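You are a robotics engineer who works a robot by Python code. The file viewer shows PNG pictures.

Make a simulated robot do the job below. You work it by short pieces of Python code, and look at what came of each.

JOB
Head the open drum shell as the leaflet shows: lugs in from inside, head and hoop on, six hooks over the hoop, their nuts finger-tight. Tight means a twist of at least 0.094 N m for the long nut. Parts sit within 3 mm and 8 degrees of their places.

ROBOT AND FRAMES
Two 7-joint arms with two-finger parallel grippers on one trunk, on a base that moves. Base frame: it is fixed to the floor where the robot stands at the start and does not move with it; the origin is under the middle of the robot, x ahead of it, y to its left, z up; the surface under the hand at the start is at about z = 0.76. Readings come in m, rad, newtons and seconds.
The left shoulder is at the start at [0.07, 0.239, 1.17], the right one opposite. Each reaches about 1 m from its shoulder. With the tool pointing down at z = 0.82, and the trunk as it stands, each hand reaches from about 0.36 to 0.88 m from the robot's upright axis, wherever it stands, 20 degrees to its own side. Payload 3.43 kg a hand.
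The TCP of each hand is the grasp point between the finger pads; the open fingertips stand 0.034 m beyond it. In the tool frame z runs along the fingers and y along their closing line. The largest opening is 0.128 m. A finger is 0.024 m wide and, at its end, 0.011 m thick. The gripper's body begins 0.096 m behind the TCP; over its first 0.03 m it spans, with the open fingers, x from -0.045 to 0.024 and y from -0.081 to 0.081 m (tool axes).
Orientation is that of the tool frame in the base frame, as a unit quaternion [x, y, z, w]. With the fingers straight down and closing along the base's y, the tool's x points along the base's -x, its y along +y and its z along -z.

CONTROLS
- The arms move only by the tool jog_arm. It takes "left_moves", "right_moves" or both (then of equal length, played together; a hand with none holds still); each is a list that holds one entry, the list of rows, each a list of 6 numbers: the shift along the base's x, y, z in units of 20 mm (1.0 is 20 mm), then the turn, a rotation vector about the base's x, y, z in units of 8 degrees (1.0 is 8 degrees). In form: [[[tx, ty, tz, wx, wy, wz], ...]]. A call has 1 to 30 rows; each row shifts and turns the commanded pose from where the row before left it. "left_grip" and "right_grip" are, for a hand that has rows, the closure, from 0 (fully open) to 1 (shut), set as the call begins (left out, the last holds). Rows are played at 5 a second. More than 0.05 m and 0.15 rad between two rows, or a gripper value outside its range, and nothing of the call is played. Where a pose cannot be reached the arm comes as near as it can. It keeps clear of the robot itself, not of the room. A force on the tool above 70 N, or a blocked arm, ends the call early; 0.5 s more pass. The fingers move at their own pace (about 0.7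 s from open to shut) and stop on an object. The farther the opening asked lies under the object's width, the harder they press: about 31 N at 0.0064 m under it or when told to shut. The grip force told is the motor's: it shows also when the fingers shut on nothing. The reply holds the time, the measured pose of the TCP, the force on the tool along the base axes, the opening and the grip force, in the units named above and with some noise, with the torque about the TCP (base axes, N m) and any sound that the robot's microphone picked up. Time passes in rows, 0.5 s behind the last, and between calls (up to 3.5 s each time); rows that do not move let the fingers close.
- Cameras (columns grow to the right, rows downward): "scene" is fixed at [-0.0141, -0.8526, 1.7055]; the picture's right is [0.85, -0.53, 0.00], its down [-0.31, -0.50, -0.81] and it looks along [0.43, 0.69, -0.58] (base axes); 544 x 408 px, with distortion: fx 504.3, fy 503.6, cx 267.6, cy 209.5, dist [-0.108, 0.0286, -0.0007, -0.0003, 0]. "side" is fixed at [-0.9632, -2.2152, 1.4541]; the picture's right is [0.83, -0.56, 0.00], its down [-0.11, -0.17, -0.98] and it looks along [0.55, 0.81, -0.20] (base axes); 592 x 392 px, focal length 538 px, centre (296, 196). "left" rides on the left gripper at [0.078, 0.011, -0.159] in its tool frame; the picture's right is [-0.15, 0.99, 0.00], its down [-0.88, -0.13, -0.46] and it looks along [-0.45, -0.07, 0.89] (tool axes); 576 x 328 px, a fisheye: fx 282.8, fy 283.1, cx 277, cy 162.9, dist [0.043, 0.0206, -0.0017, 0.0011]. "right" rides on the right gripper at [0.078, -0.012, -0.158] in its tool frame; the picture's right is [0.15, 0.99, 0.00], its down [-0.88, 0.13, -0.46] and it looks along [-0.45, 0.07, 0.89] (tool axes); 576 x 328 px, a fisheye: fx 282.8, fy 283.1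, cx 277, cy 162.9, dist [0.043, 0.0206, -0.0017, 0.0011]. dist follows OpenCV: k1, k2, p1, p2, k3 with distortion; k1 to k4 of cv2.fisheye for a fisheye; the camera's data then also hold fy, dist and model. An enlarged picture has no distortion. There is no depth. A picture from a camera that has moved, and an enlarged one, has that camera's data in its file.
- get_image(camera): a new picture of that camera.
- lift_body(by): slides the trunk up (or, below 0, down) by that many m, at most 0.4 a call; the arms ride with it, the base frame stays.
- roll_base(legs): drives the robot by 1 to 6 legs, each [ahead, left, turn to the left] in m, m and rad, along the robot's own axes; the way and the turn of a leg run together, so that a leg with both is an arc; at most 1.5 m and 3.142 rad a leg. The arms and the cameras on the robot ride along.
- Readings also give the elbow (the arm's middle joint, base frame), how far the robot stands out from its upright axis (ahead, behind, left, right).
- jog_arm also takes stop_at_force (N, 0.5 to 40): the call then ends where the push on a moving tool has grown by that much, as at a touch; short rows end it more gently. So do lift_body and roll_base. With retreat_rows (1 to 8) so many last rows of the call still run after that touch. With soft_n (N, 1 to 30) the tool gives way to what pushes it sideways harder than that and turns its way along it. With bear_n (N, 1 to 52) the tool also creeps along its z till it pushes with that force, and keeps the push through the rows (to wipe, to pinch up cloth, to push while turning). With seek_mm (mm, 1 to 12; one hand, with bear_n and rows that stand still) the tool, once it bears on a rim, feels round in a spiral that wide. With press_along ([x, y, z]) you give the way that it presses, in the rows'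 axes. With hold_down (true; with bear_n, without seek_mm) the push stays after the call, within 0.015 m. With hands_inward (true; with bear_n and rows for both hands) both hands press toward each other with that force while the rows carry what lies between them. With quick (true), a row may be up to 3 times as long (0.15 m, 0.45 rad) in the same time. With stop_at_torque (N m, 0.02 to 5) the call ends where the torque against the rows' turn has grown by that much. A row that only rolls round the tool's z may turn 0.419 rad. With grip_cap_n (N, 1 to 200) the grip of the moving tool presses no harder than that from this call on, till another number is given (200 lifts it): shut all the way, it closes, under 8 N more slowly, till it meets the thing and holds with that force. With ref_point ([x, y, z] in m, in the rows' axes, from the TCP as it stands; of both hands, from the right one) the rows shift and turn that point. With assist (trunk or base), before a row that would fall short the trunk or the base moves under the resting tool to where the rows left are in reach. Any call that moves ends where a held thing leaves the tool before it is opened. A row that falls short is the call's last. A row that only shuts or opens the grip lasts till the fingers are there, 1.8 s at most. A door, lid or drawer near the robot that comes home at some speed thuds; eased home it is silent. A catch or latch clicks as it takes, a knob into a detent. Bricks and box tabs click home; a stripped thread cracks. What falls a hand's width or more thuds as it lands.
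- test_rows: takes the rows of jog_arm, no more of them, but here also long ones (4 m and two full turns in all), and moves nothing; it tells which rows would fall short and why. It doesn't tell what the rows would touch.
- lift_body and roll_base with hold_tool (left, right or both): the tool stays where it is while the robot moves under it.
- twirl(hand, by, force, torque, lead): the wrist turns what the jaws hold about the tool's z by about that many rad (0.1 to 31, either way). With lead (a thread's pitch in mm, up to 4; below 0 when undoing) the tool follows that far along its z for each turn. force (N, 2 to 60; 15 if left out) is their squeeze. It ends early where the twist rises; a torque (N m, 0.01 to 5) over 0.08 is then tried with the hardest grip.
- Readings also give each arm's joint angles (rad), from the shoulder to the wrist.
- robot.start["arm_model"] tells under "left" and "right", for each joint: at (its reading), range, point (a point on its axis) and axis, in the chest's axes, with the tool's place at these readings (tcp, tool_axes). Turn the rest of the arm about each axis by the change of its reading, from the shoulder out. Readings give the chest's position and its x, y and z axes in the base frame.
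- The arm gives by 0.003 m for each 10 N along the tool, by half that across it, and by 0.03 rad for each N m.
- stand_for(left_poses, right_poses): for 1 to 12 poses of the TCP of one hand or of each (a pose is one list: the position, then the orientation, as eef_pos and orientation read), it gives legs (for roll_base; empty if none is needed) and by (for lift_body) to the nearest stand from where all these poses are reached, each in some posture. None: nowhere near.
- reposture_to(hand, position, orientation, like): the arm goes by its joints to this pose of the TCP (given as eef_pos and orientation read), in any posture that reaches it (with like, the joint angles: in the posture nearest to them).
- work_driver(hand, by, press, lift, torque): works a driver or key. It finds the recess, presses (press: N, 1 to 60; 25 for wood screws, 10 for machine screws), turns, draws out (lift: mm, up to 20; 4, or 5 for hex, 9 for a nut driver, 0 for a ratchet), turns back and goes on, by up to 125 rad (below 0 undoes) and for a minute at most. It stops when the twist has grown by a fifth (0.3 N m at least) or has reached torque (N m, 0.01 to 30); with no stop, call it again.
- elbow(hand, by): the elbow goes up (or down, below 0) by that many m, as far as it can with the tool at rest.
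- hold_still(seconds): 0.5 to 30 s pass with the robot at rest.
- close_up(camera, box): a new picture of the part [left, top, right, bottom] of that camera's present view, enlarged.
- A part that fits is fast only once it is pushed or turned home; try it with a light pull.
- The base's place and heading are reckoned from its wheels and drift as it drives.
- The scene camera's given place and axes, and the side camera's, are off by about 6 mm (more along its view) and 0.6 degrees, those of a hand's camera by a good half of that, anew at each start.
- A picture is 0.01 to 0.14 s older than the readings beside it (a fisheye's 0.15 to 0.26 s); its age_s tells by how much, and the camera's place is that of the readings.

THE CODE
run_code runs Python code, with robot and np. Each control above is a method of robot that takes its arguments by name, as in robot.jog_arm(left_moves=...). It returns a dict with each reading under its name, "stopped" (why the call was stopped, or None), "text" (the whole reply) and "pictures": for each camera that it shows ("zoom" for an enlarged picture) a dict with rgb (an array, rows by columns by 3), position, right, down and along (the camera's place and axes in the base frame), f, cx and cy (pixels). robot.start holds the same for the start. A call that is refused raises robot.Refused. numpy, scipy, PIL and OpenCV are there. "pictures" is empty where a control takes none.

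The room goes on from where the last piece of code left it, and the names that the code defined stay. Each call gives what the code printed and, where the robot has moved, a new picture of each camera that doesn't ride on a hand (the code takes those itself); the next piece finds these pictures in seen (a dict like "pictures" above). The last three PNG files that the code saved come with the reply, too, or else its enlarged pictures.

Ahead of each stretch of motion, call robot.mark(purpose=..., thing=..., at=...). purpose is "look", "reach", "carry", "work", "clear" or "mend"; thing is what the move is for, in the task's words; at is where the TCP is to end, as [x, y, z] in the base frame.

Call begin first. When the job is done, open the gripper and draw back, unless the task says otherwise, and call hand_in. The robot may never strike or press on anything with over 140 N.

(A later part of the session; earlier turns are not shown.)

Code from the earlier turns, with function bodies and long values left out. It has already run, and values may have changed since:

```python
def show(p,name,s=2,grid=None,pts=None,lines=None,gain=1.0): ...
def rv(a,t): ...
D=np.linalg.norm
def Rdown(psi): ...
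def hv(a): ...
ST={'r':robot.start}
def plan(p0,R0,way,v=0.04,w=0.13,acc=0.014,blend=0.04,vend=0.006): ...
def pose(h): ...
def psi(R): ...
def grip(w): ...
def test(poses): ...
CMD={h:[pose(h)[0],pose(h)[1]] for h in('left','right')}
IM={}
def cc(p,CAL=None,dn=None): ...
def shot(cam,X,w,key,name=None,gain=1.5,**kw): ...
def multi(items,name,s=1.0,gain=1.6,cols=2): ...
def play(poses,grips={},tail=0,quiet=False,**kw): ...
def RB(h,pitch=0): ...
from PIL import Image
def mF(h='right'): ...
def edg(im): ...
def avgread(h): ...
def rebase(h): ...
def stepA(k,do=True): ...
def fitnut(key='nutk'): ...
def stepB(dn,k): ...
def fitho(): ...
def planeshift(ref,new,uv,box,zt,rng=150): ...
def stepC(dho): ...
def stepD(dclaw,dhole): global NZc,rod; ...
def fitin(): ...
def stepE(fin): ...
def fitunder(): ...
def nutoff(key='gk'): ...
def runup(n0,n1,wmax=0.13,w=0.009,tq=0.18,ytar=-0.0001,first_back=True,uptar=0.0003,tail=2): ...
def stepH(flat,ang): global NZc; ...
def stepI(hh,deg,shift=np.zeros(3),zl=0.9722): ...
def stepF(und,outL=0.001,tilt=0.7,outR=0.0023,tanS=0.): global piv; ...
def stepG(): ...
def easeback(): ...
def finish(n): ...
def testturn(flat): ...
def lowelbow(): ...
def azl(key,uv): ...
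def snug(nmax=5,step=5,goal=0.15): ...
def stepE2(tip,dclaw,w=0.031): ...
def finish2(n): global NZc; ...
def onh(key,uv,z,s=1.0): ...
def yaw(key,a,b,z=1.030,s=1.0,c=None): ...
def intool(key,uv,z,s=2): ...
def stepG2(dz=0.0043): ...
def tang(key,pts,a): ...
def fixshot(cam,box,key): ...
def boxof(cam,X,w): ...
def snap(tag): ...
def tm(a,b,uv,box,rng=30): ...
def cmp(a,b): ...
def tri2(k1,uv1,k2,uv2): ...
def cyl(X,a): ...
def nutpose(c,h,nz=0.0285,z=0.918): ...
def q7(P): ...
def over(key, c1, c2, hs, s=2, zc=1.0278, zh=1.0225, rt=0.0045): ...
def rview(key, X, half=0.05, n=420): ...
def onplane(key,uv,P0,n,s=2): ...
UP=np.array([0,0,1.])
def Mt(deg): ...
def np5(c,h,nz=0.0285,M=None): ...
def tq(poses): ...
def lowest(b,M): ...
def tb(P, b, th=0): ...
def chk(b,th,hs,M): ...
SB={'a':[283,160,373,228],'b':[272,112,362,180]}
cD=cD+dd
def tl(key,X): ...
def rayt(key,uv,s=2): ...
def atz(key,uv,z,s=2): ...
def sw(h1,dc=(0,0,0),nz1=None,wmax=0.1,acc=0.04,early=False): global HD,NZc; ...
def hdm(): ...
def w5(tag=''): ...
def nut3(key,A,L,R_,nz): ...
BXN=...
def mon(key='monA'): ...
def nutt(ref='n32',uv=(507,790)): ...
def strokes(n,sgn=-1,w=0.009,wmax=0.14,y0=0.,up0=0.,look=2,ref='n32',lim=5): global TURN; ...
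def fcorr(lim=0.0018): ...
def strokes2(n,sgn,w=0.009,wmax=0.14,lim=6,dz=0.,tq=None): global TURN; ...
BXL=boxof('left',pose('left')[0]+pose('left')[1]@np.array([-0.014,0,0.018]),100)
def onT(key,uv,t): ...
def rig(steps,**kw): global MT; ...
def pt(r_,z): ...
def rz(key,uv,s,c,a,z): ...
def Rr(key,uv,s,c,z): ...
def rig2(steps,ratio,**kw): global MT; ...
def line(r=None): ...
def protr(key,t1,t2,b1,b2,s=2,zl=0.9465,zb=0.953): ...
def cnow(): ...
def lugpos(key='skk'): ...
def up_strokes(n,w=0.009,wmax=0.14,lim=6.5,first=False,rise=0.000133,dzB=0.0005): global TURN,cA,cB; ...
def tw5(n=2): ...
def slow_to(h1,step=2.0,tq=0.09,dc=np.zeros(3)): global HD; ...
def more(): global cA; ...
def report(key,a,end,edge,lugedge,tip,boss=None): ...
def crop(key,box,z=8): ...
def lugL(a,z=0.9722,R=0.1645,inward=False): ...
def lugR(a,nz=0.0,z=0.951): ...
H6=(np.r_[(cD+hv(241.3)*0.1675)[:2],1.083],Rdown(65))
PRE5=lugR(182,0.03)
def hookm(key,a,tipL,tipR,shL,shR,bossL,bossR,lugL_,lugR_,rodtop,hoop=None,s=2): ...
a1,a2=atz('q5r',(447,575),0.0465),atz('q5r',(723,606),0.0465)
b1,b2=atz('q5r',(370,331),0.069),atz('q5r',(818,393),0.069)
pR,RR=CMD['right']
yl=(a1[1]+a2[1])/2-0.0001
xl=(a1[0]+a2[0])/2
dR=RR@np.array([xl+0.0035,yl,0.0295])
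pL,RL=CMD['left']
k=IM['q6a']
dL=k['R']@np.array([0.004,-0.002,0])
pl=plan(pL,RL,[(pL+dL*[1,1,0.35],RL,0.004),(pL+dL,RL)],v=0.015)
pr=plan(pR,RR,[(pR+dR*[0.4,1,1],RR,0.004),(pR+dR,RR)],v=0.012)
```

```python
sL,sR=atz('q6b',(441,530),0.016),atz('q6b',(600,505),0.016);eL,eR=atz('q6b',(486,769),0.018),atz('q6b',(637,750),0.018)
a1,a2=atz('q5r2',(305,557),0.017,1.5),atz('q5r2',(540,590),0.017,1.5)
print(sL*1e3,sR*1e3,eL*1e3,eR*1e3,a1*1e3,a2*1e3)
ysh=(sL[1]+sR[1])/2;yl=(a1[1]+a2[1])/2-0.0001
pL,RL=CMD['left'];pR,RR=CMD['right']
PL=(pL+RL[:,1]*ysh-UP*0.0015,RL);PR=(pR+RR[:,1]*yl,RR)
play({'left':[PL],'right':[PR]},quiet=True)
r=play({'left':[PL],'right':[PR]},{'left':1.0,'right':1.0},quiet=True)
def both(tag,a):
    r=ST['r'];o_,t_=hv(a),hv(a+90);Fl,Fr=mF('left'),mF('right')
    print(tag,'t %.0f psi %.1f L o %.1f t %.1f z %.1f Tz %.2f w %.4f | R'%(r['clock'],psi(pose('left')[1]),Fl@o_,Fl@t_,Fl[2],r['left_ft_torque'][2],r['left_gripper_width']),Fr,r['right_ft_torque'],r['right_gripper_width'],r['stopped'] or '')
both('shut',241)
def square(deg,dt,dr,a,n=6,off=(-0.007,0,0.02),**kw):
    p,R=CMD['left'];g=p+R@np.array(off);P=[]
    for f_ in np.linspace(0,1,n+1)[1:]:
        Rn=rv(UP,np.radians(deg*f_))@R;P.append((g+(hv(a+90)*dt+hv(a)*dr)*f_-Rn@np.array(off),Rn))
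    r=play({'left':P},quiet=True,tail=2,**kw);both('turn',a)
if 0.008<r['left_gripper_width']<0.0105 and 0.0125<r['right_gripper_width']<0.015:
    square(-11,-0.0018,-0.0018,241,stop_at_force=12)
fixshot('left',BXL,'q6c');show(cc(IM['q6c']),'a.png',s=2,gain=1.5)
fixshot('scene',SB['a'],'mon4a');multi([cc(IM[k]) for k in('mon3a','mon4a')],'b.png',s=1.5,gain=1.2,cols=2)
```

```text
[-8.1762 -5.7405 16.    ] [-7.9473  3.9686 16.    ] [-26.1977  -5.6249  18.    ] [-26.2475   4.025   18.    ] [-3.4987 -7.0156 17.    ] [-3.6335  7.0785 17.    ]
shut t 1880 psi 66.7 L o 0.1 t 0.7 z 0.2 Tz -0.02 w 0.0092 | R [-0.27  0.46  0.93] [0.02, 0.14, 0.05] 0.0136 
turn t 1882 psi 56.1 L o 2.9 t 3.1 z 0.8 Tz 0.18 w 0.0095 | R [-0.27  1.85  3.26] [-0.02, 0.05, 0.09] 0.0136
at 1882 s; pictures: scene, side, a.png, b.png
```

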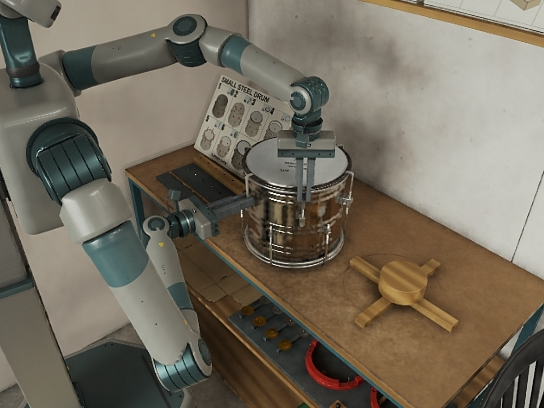

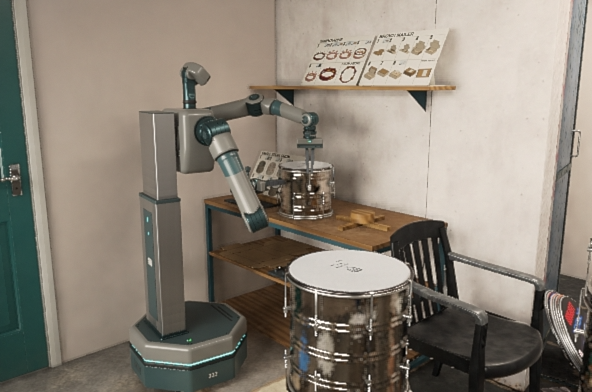

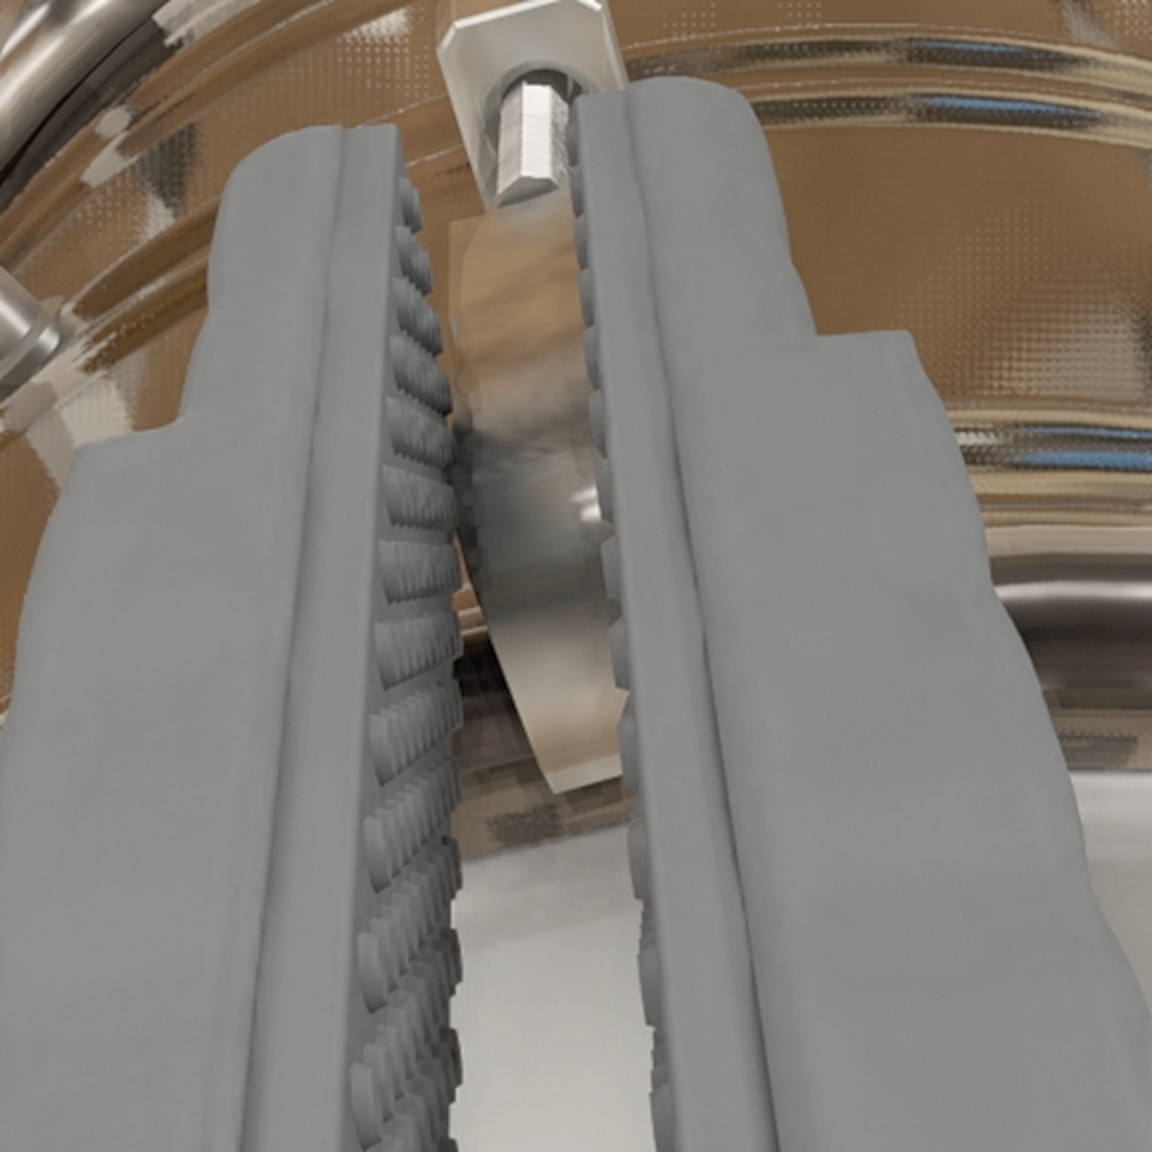

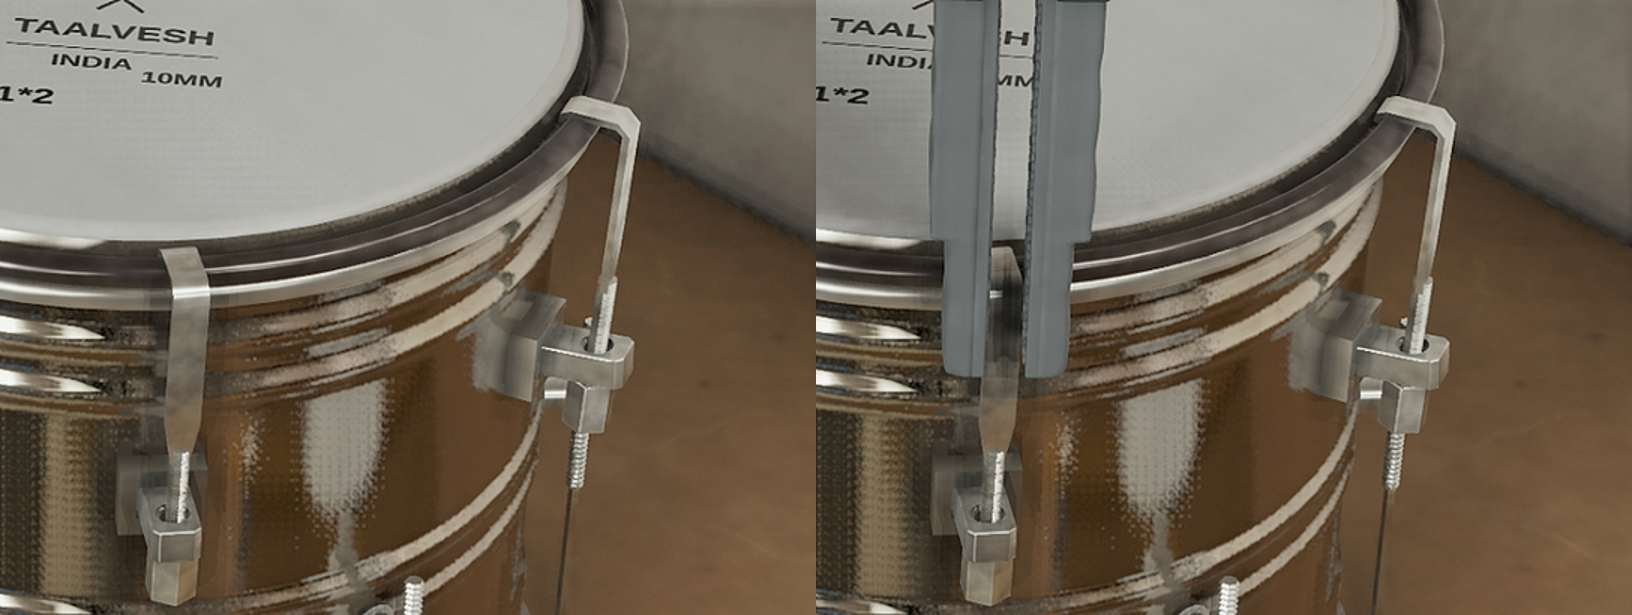

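```python
square(-4,-0.0018,-0.0016,241,n=4,stop_at_force=12)
fixshot('left',BXL,'q6d');show(cc(IM['q6d']),'a.png',s=2,gain=1.5)
fixshot('scene',SB['a'],'mon5a')
W=Image.new('RGB',(1500,1000))
for i,k in enumerate(('mon3a','mon4a','mon5a')):
    W.paste(crop(k,(80,150,160,408),3),(i*500,0))
W.save('b.png')
```

```text
turn t 1883 psi 52.2 L o 5.4 t 5.9 z 0.2 Tz 0.16 w 0.0098 | R [-0.46  1.65  3.5 ] [0.03, 0.01, 0.05] 0.0136
at 1883 s; pictures: scene, side, a.png, b.png
```

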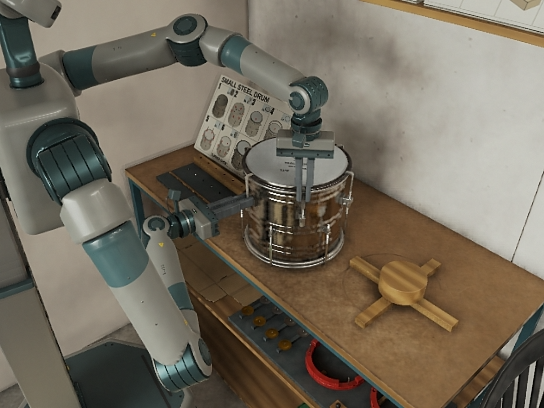

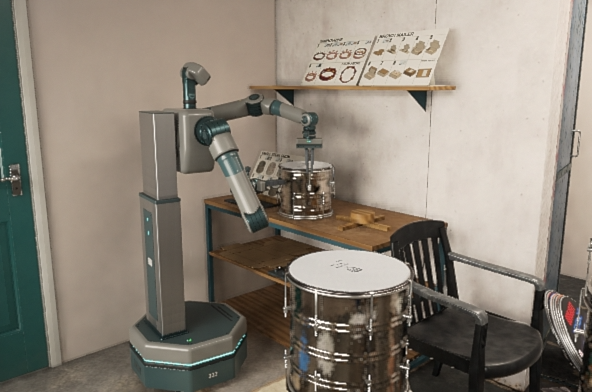

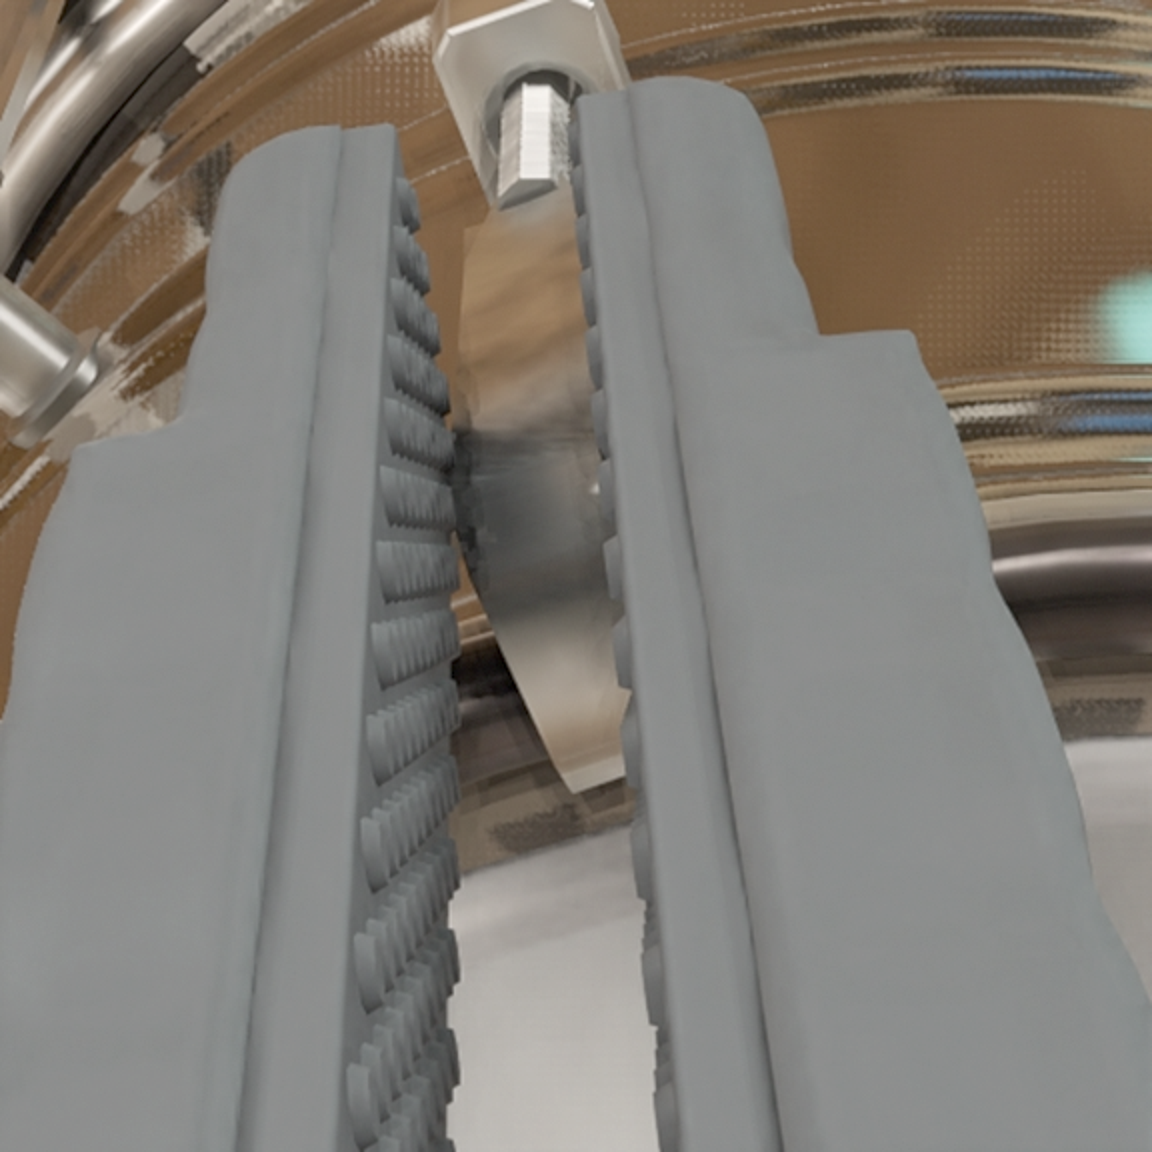

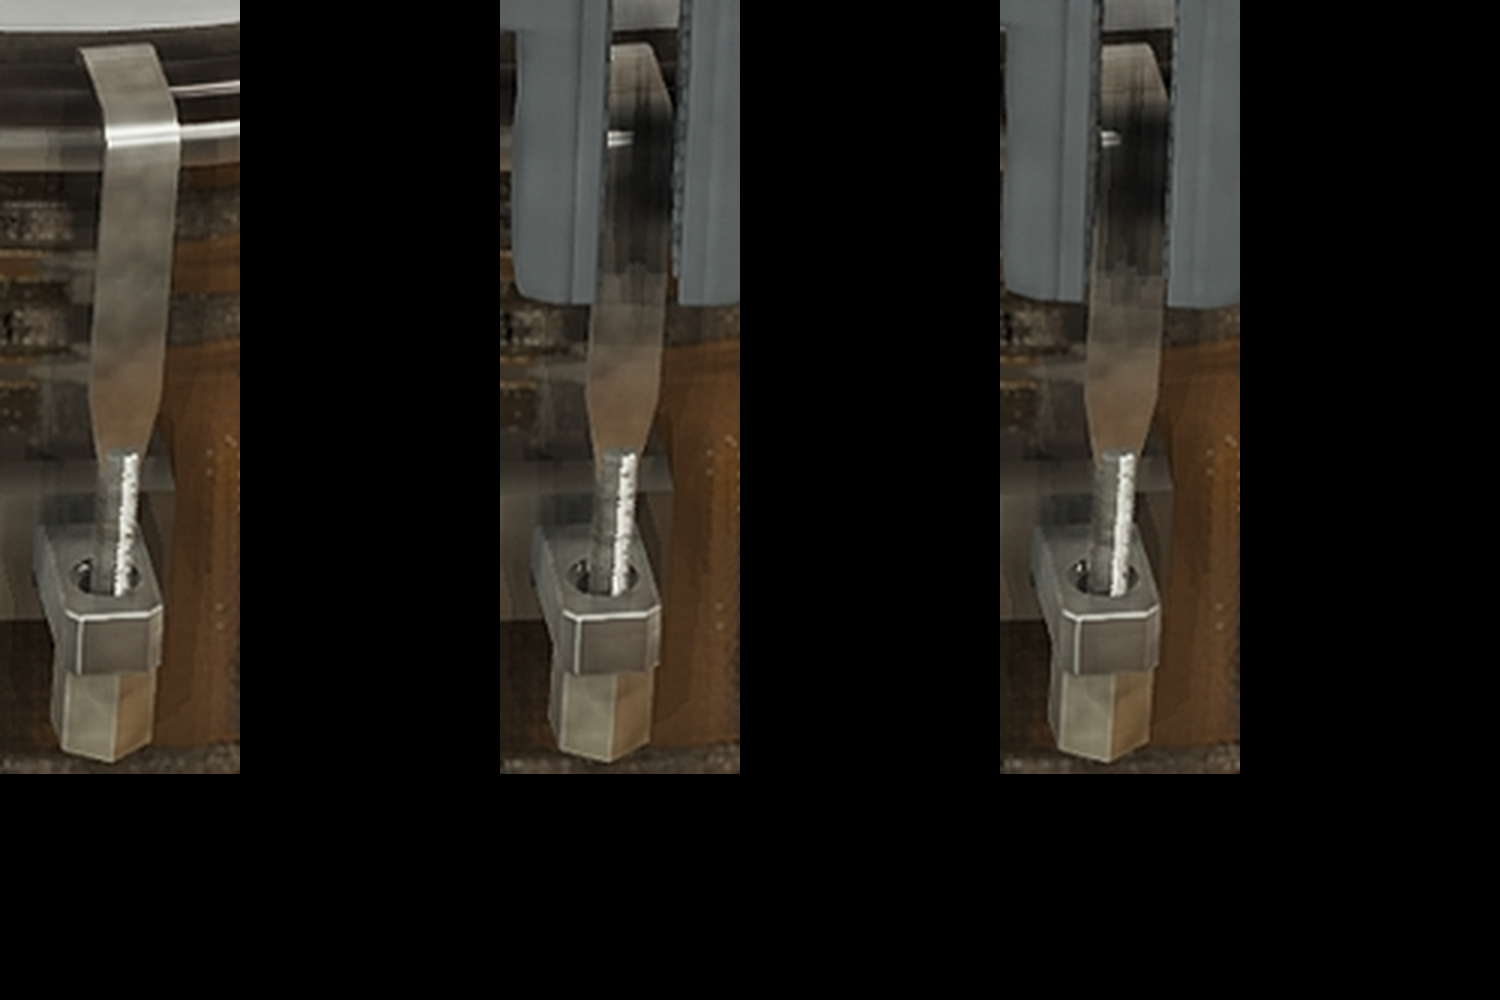

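```python
A6=240.8;out=hv(A6);tan=hv(A6+90);MT=np.eye(3)
c6=np.r_[(cD+out*0.1583+tan*0.002)[:2],0.9165]
pR,RR=CMD['right'];eR=pose('right')[0]-pR
pre6=np5(c6,69,0.058,MT)
mid=(np.r_[(cD+hv(212)*0.232)[:2],0.935],RB(34))
pr=[(pR,RR)]+plan(pR,RR,[(pR-RR[:,2]*0.042,RR,0.015),(mid[0],mid[1],0.05),(np5(c6,69,0.072,MT)[0],pre6[1],0.008),pre6])
print(len(pr),[round(float(D((P[0]+P[1][:,2]*0.034-cD)[:2])),3) for P in pr])
t=tq({'right':pr[::2]+[pr[-1]]+[np5(c6,h,0.026,MT) for h in(69,55,40,31,45,60,75,91,96,60,26)]});print(t)
p,R=CMD['left'];off=np.array([-0.007,0,0.02]);g=p+R@off;pl=[]
for f_ in np.linspace(0,1,5)[1:]:
    Rn=rv(UP,np.radians(7*f_))@R;pl.append((g+(tan*0.0012+out*0.0012)*f_-Rn@off,Rn))
if 'every row' in t:
    robot.mark(purpose='mend',thing='long nut 6 (slacken it to square its hook)',at=[float(v) for v in np5(c6,69,0.026,MT)[0]])
    r=play({'left':pl,'right':pr},{'right':grip(0.024)},tail=1);both('hold',A6)
    shot('right',c6+UP*0.012,70,'r6a','b.png',s=2);print(ST['r']['right_joint angles'],ST['r']['right_elbow'])
```

```text
14 [0.151, 0.165, 0.19, 0.188, 0.187, 0.19, 0.193, 0.192, 0.189, 0.188, 0.19, 0.193, 0.192, 0.182]
every row is in reach
l t 1887.3 p [ 0.5967 -0.0289  1.0426] psi 58.4 F [0.4, -4.4, 1.4] T [-0.06, -0.02, 0.03] w 0.0095 31.1 err [-1.4 -2.1 -1.9] [ 0.3 -0.3  1.4] rows 15
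r t 1887.3 p [ 0.5832 -0.0719  0.9153] psi 34.5 F [0.2, -0.5, -0.3] T [-0.03, 0.0, 0.02] w 0.0247 0.0 err [ 0.1  0.  -1.2] [ 0.2 -0.3 -0.1] rows 15
  >> stops so far: 1
hold t 1887 psi 58.4 L o 3.6 t 2.5 z 1.4 Tz 0.03 w 0.0095 | R [ 0.2 -0.5 -0.3] [-0.03, 0.0, 0.02] 0.0247 
[0.935, 1.175, -1.623, 1.58, -2.822, -0.904, 0.717] [0.2483, -0.3902, 1.125]
at 1887 s; pictures: scene, side, b.png
```

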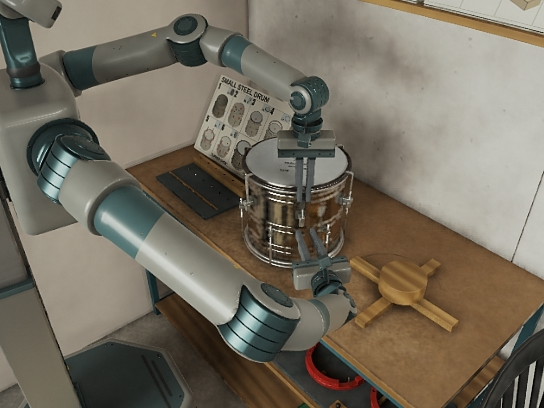

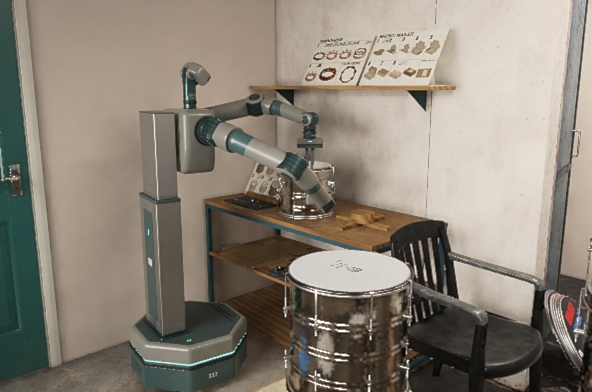

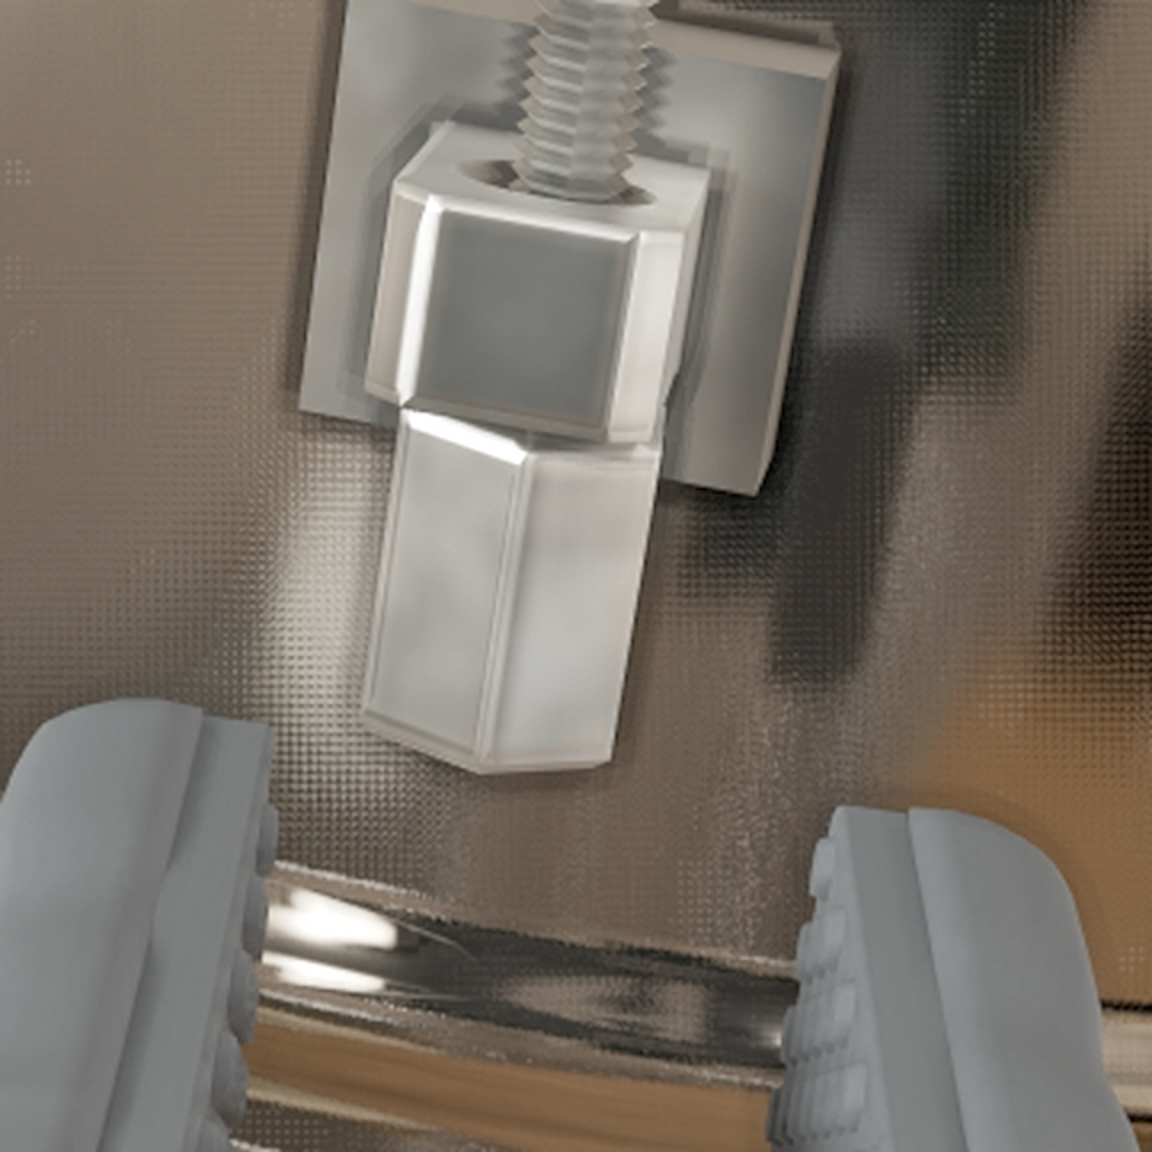

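```python
for nz in(0.057,0.059,0.061): x_,y_=nut3('r6a',(483,774),(362,717),(611,762),nz)
x_,y_=nut3('r6a',(483,774),(362,717),(611,762),0.058)
pR,RR=CMD['right'];c6=pR+RR@np.array([x_-0.0022,y_,0.058]);print(cyl(c6,A6))
NZc=0.0262;HD=66.
pr=plan(pR,RR,[np5(c6,66,NZc,MT)],v=0.012)
r=play({'right':pr},{'right':grip(0.021)},quiet=True,tail=1);w5('in')
fixshot('right',BXN,'r6b');show(cc(IM['r6b']),'b.png',s=2,gain=1.5)
```

```text
r6a x 5.1 y -2.9 AF 12.89 front y -2.8
r6a x 4.4 y -2.8 AF 13.01 front y -2.8
r6a x 3.7 y -2.8 AF 13.13 front y -2.7
r6a x 4.8 y -2.9 AF 12.95 front y -2.8
r 158.7 t -0.8 z 919.1
in t 1888 hd 66.1 Fr o 1.0 t 0.3 z -0.7 Tz -0.00 roll 0.01 pit -0.03| Fl o 3.7 t 2.0 z 1.3 Tl 0.01| w 0.0206 wl 0.0095 err [-0.4 -0.1 -1. ] [ 0.3 -0.1  0.1] J567 [-2.683, -0.796, 0.592]
at 1888 s; pictures: scene, side, b.png
```

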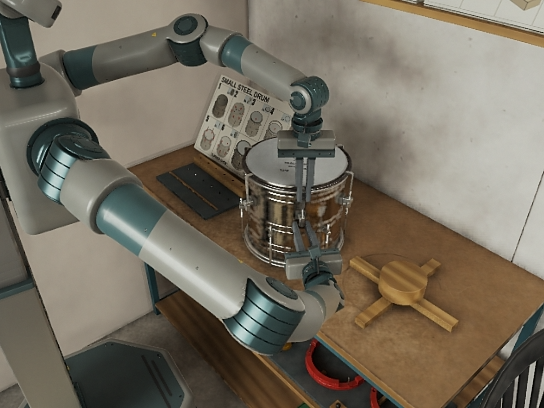

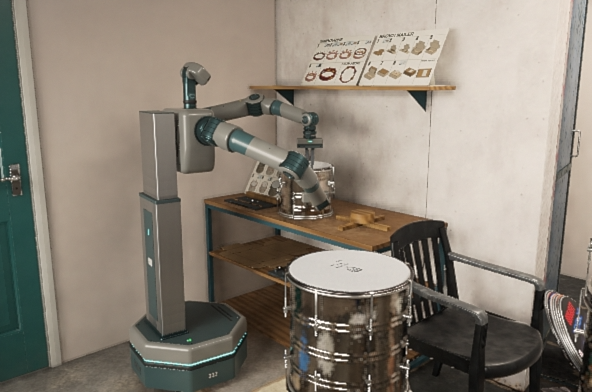

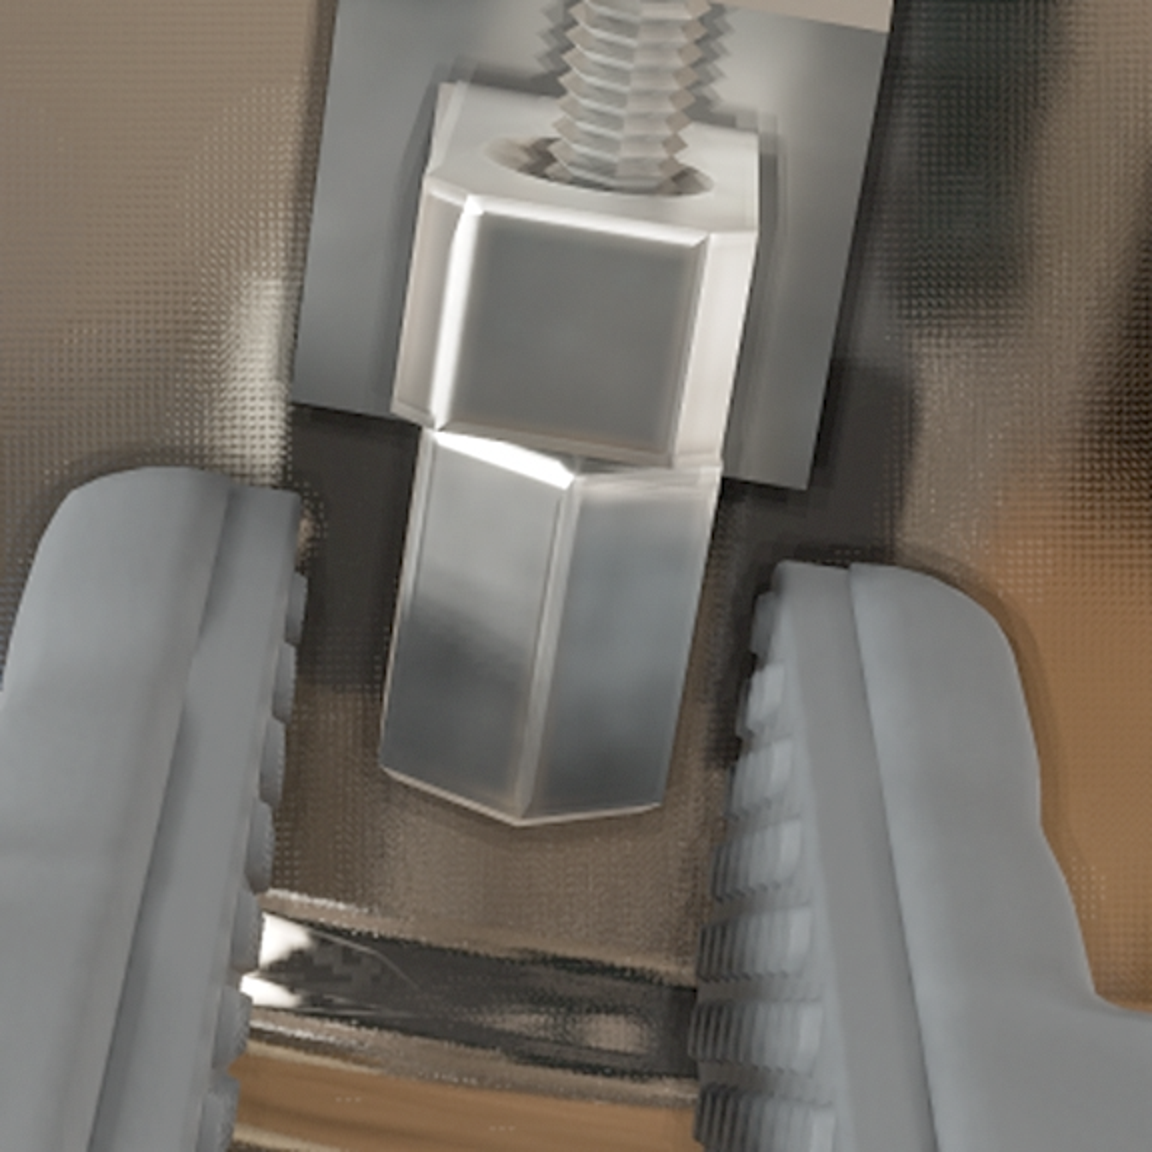

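```python
x_,y_=nut3('r6b',(517,827),(381,768),(661,806),NZc)
pR,RR=CMD['right'];PR=(pR+RR@np.array([x_-0.0025,y_,0]),RR)
play({'right':[PR]},quiet=True);play({'right':[PR]},{'right':1.0},quiet=True);w5('shut')
for d in(-2.5,-2.5,-2.5,-3):
    play({'right':sw(HD+d,wmax=0.03)},quiet=True);w5('undo')
play({'right':sw(26,dc=-UP*0.0001,wmax=0.1)},quiet=True,tail=1);w5('s1');TURN=26-66
fixshot('right',BXN,'r6c');fixshot('left',BXL,'q6e')
multi([cc(IM[k]) for k in('r6c','q6e')],'a.png',s=1.3,gain=1.5,cols=2)
```

```text
r6b x 3.2 y 0.4 AF 12.70 front y 0.5
shut t 1890 hd 66.2 Fr o -1.2 t -0.1 z 0.1 Tz -0.03 roll -0.05 pit -0.07| Fl o 4.3 t 1.6 z 1.2 Tl 0.03| w 0.0120 wl 0.0095 err [-0.8 -0.3 -1.1] [ 0.3 -0.1  0.2] J567 [-2.684, -0.794, 0.595] 
undo t 1890 hd 64.0 Fr o -3.3 t -0.8 z 0.6 Tz 0.05 roll 0.06 pit -0.04| Fl o 5.2 t 1.3 z 1.6 Tl 0.03| w 0.0120 wl 0.0095 err [-0.3 -1.  -1.4] [0.2 0.2 0.5] J567 [-2.639, -0.75, 0.55] 
undo t 1891 hd 61.5 Fr o -3.4 t -1.5 z 0.2 Tz -0.01 roll 0.05 pit -0.01| Fl o 5.1 t 1.4 z 1.6 Tl 0.00| w 0.0120 wl 0.0095 err [-0.3  0.7 -1.9] [0.2 0.4 0.5] J567 [-2.581, -0.705, 0.49] 
undo t 1892 hd 58.8 Fr o -4.4 t -0.6 z 0.8 Tz 0.08 roll 0.20 pit -0.02| Fl o 5.3 t 1.7 z 1.0 Tl 0.02| w 0.0120 wl 0.0095 err [-1.  -0.7 -0.5] [-0.   0.4  0.3] J567 [-2.519, -0.66, 0.419] 
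undo t 1893 hd 55.8 Fr o -0.9 t -1.7 z -0.3 Tz -0.02 roll 0.15 pit -0.10| Fl o 4.2 t 1.5 z 1.4 Tl 0.02| w 0.0120 wl 0.0095 err [-1.5 -0.3 -1.4] [-0.   0.4  0.3] J567 [-2.433, -0.613, 0.326] 
s1 t 1895 hd 26.6 Fr o -1.8 t -3.5 z -0.5 Tz 0.10 roll 0.12 pit -0.18| Fl o 4.9 t 3.2 z 1.3 Tl 0.01| w 0.0120 wl 0.0095 err [-1.4 -1.   0.3] [0.  0.3 0.6] J567 [-1.253, -0.656, -0.988]
at 1895 s; pictures: scene, side, a.png
```

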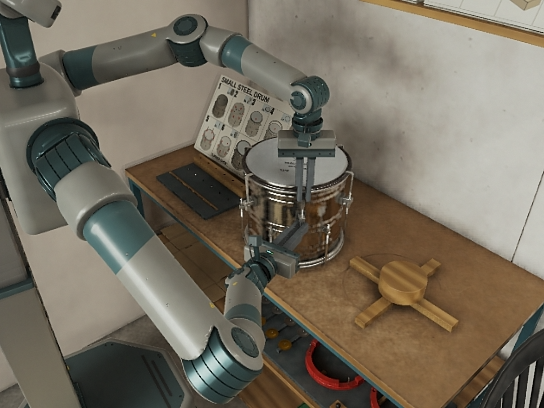

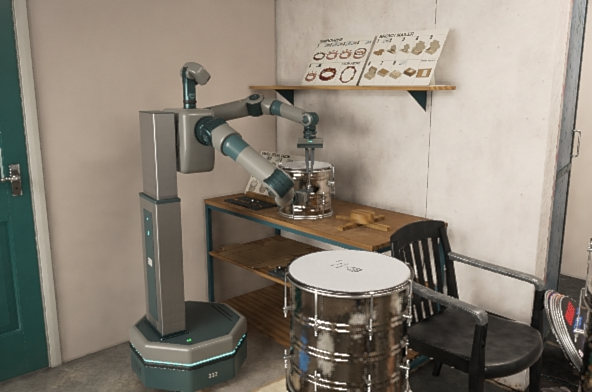

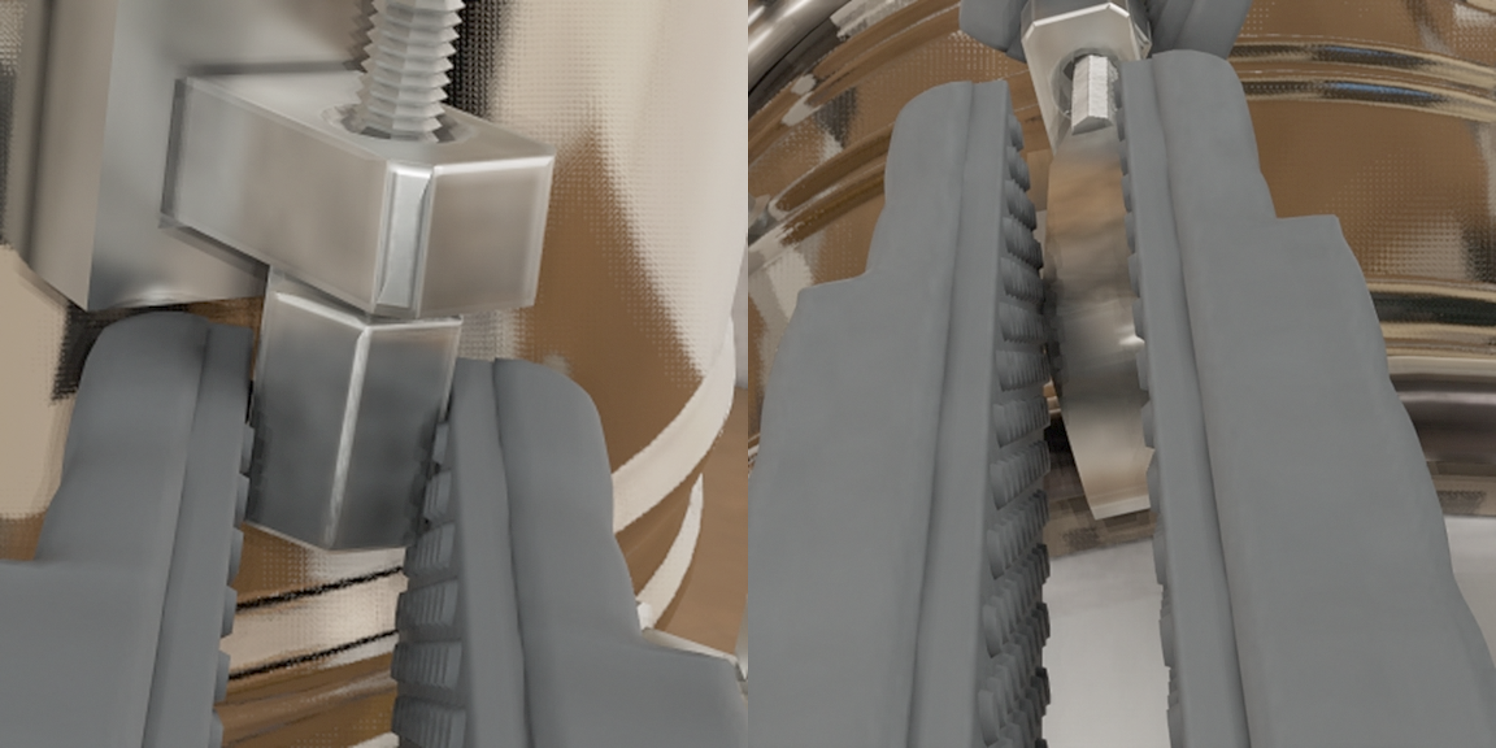

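```python
def strokes3(n,a,b_,w=0.009,wmax=0.14,lim=7,dz=0.):
    global TURN
    sgn=np.sign(b_-a)
    for k in range(n):
        p,R=CMD['right'];dc=fcorr()*0.5+MT[:,2]*dz*(k==0)
        r=play({'right':[(p,R)]+sw(a,dc=dc,wmax=wmax,acc=0.06,early=True)},{'right':grip(0.020)},quiet=True)
        if r['stopped'] or D(mF())>4: w5('back');return False
        p,R=CMD['right']
        r=play({'right':[(p,R)]+sw(b_,dc=sgn*MT[:,2]*0.0001,wmax=wmax,acc=0.06)},{'right':grip(w)},quiet=True);TURN+=sgn*60;w5('%d'%TURN)
        if r['stopped'] or D(mF())>lim or not 0.011<r['right_gripper_width']<0.0134: return False
    return True
ok=strokes3(2,86,26,w=0.0,dz=-0.0005);print(ok);line()
fixshot('right',BXN,'r6d');fixshot('left',BXL,'q6f')
show(cc(IM['q6f']),'a.png',s=2,gain=1.5);show(cc(IM['r6d']),'b.png',s=1.5,gain=1.5)
fixshot('scene',SB['a'],'mon6a')
W=Image.new('RGB',(1000,800))
for i,k in enumerate(('mon0a','mon3a','mon6a')): W.paste(crop(k,(80,150,160,408),3),(i*300,0))
W.save('c.png')
```

```text
-100 t 1903 hd 26.4 Fr o -2.3 t 0.1 z -0.3 Tz 0.06 roll 0.07 pit -0.19| Fl o 4.0 t 1.9 z 0.9 Tl 0.07| w 0.0122 wl 0.0091 err [ 0.7  0.8 -1.3] [0.2 0.3 0.4] J567 [-1.251, -0.787, -0.929] 
-160 t 1908 hd 26.3 Fr o -0.8 t 0.2 z -0.2 Tz 0.05 roll 0.12 pit -0.12| Fl o 2.7 t 0.6 z 2.2 Tl 0.01| w 0.0122 wl 0.0091 err [ 0.  -0.6 -0.4] [0.3 0.2 0.3] J567 [-1.255, -0.812, -0.915] 
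True
sum out 1.9 tan 0.8 z 2.0 | M 0.194 -> at claw 2.0, at lug -0.1
at 1908 s; pictures: scene, side, a.png, b.png, c.png
```

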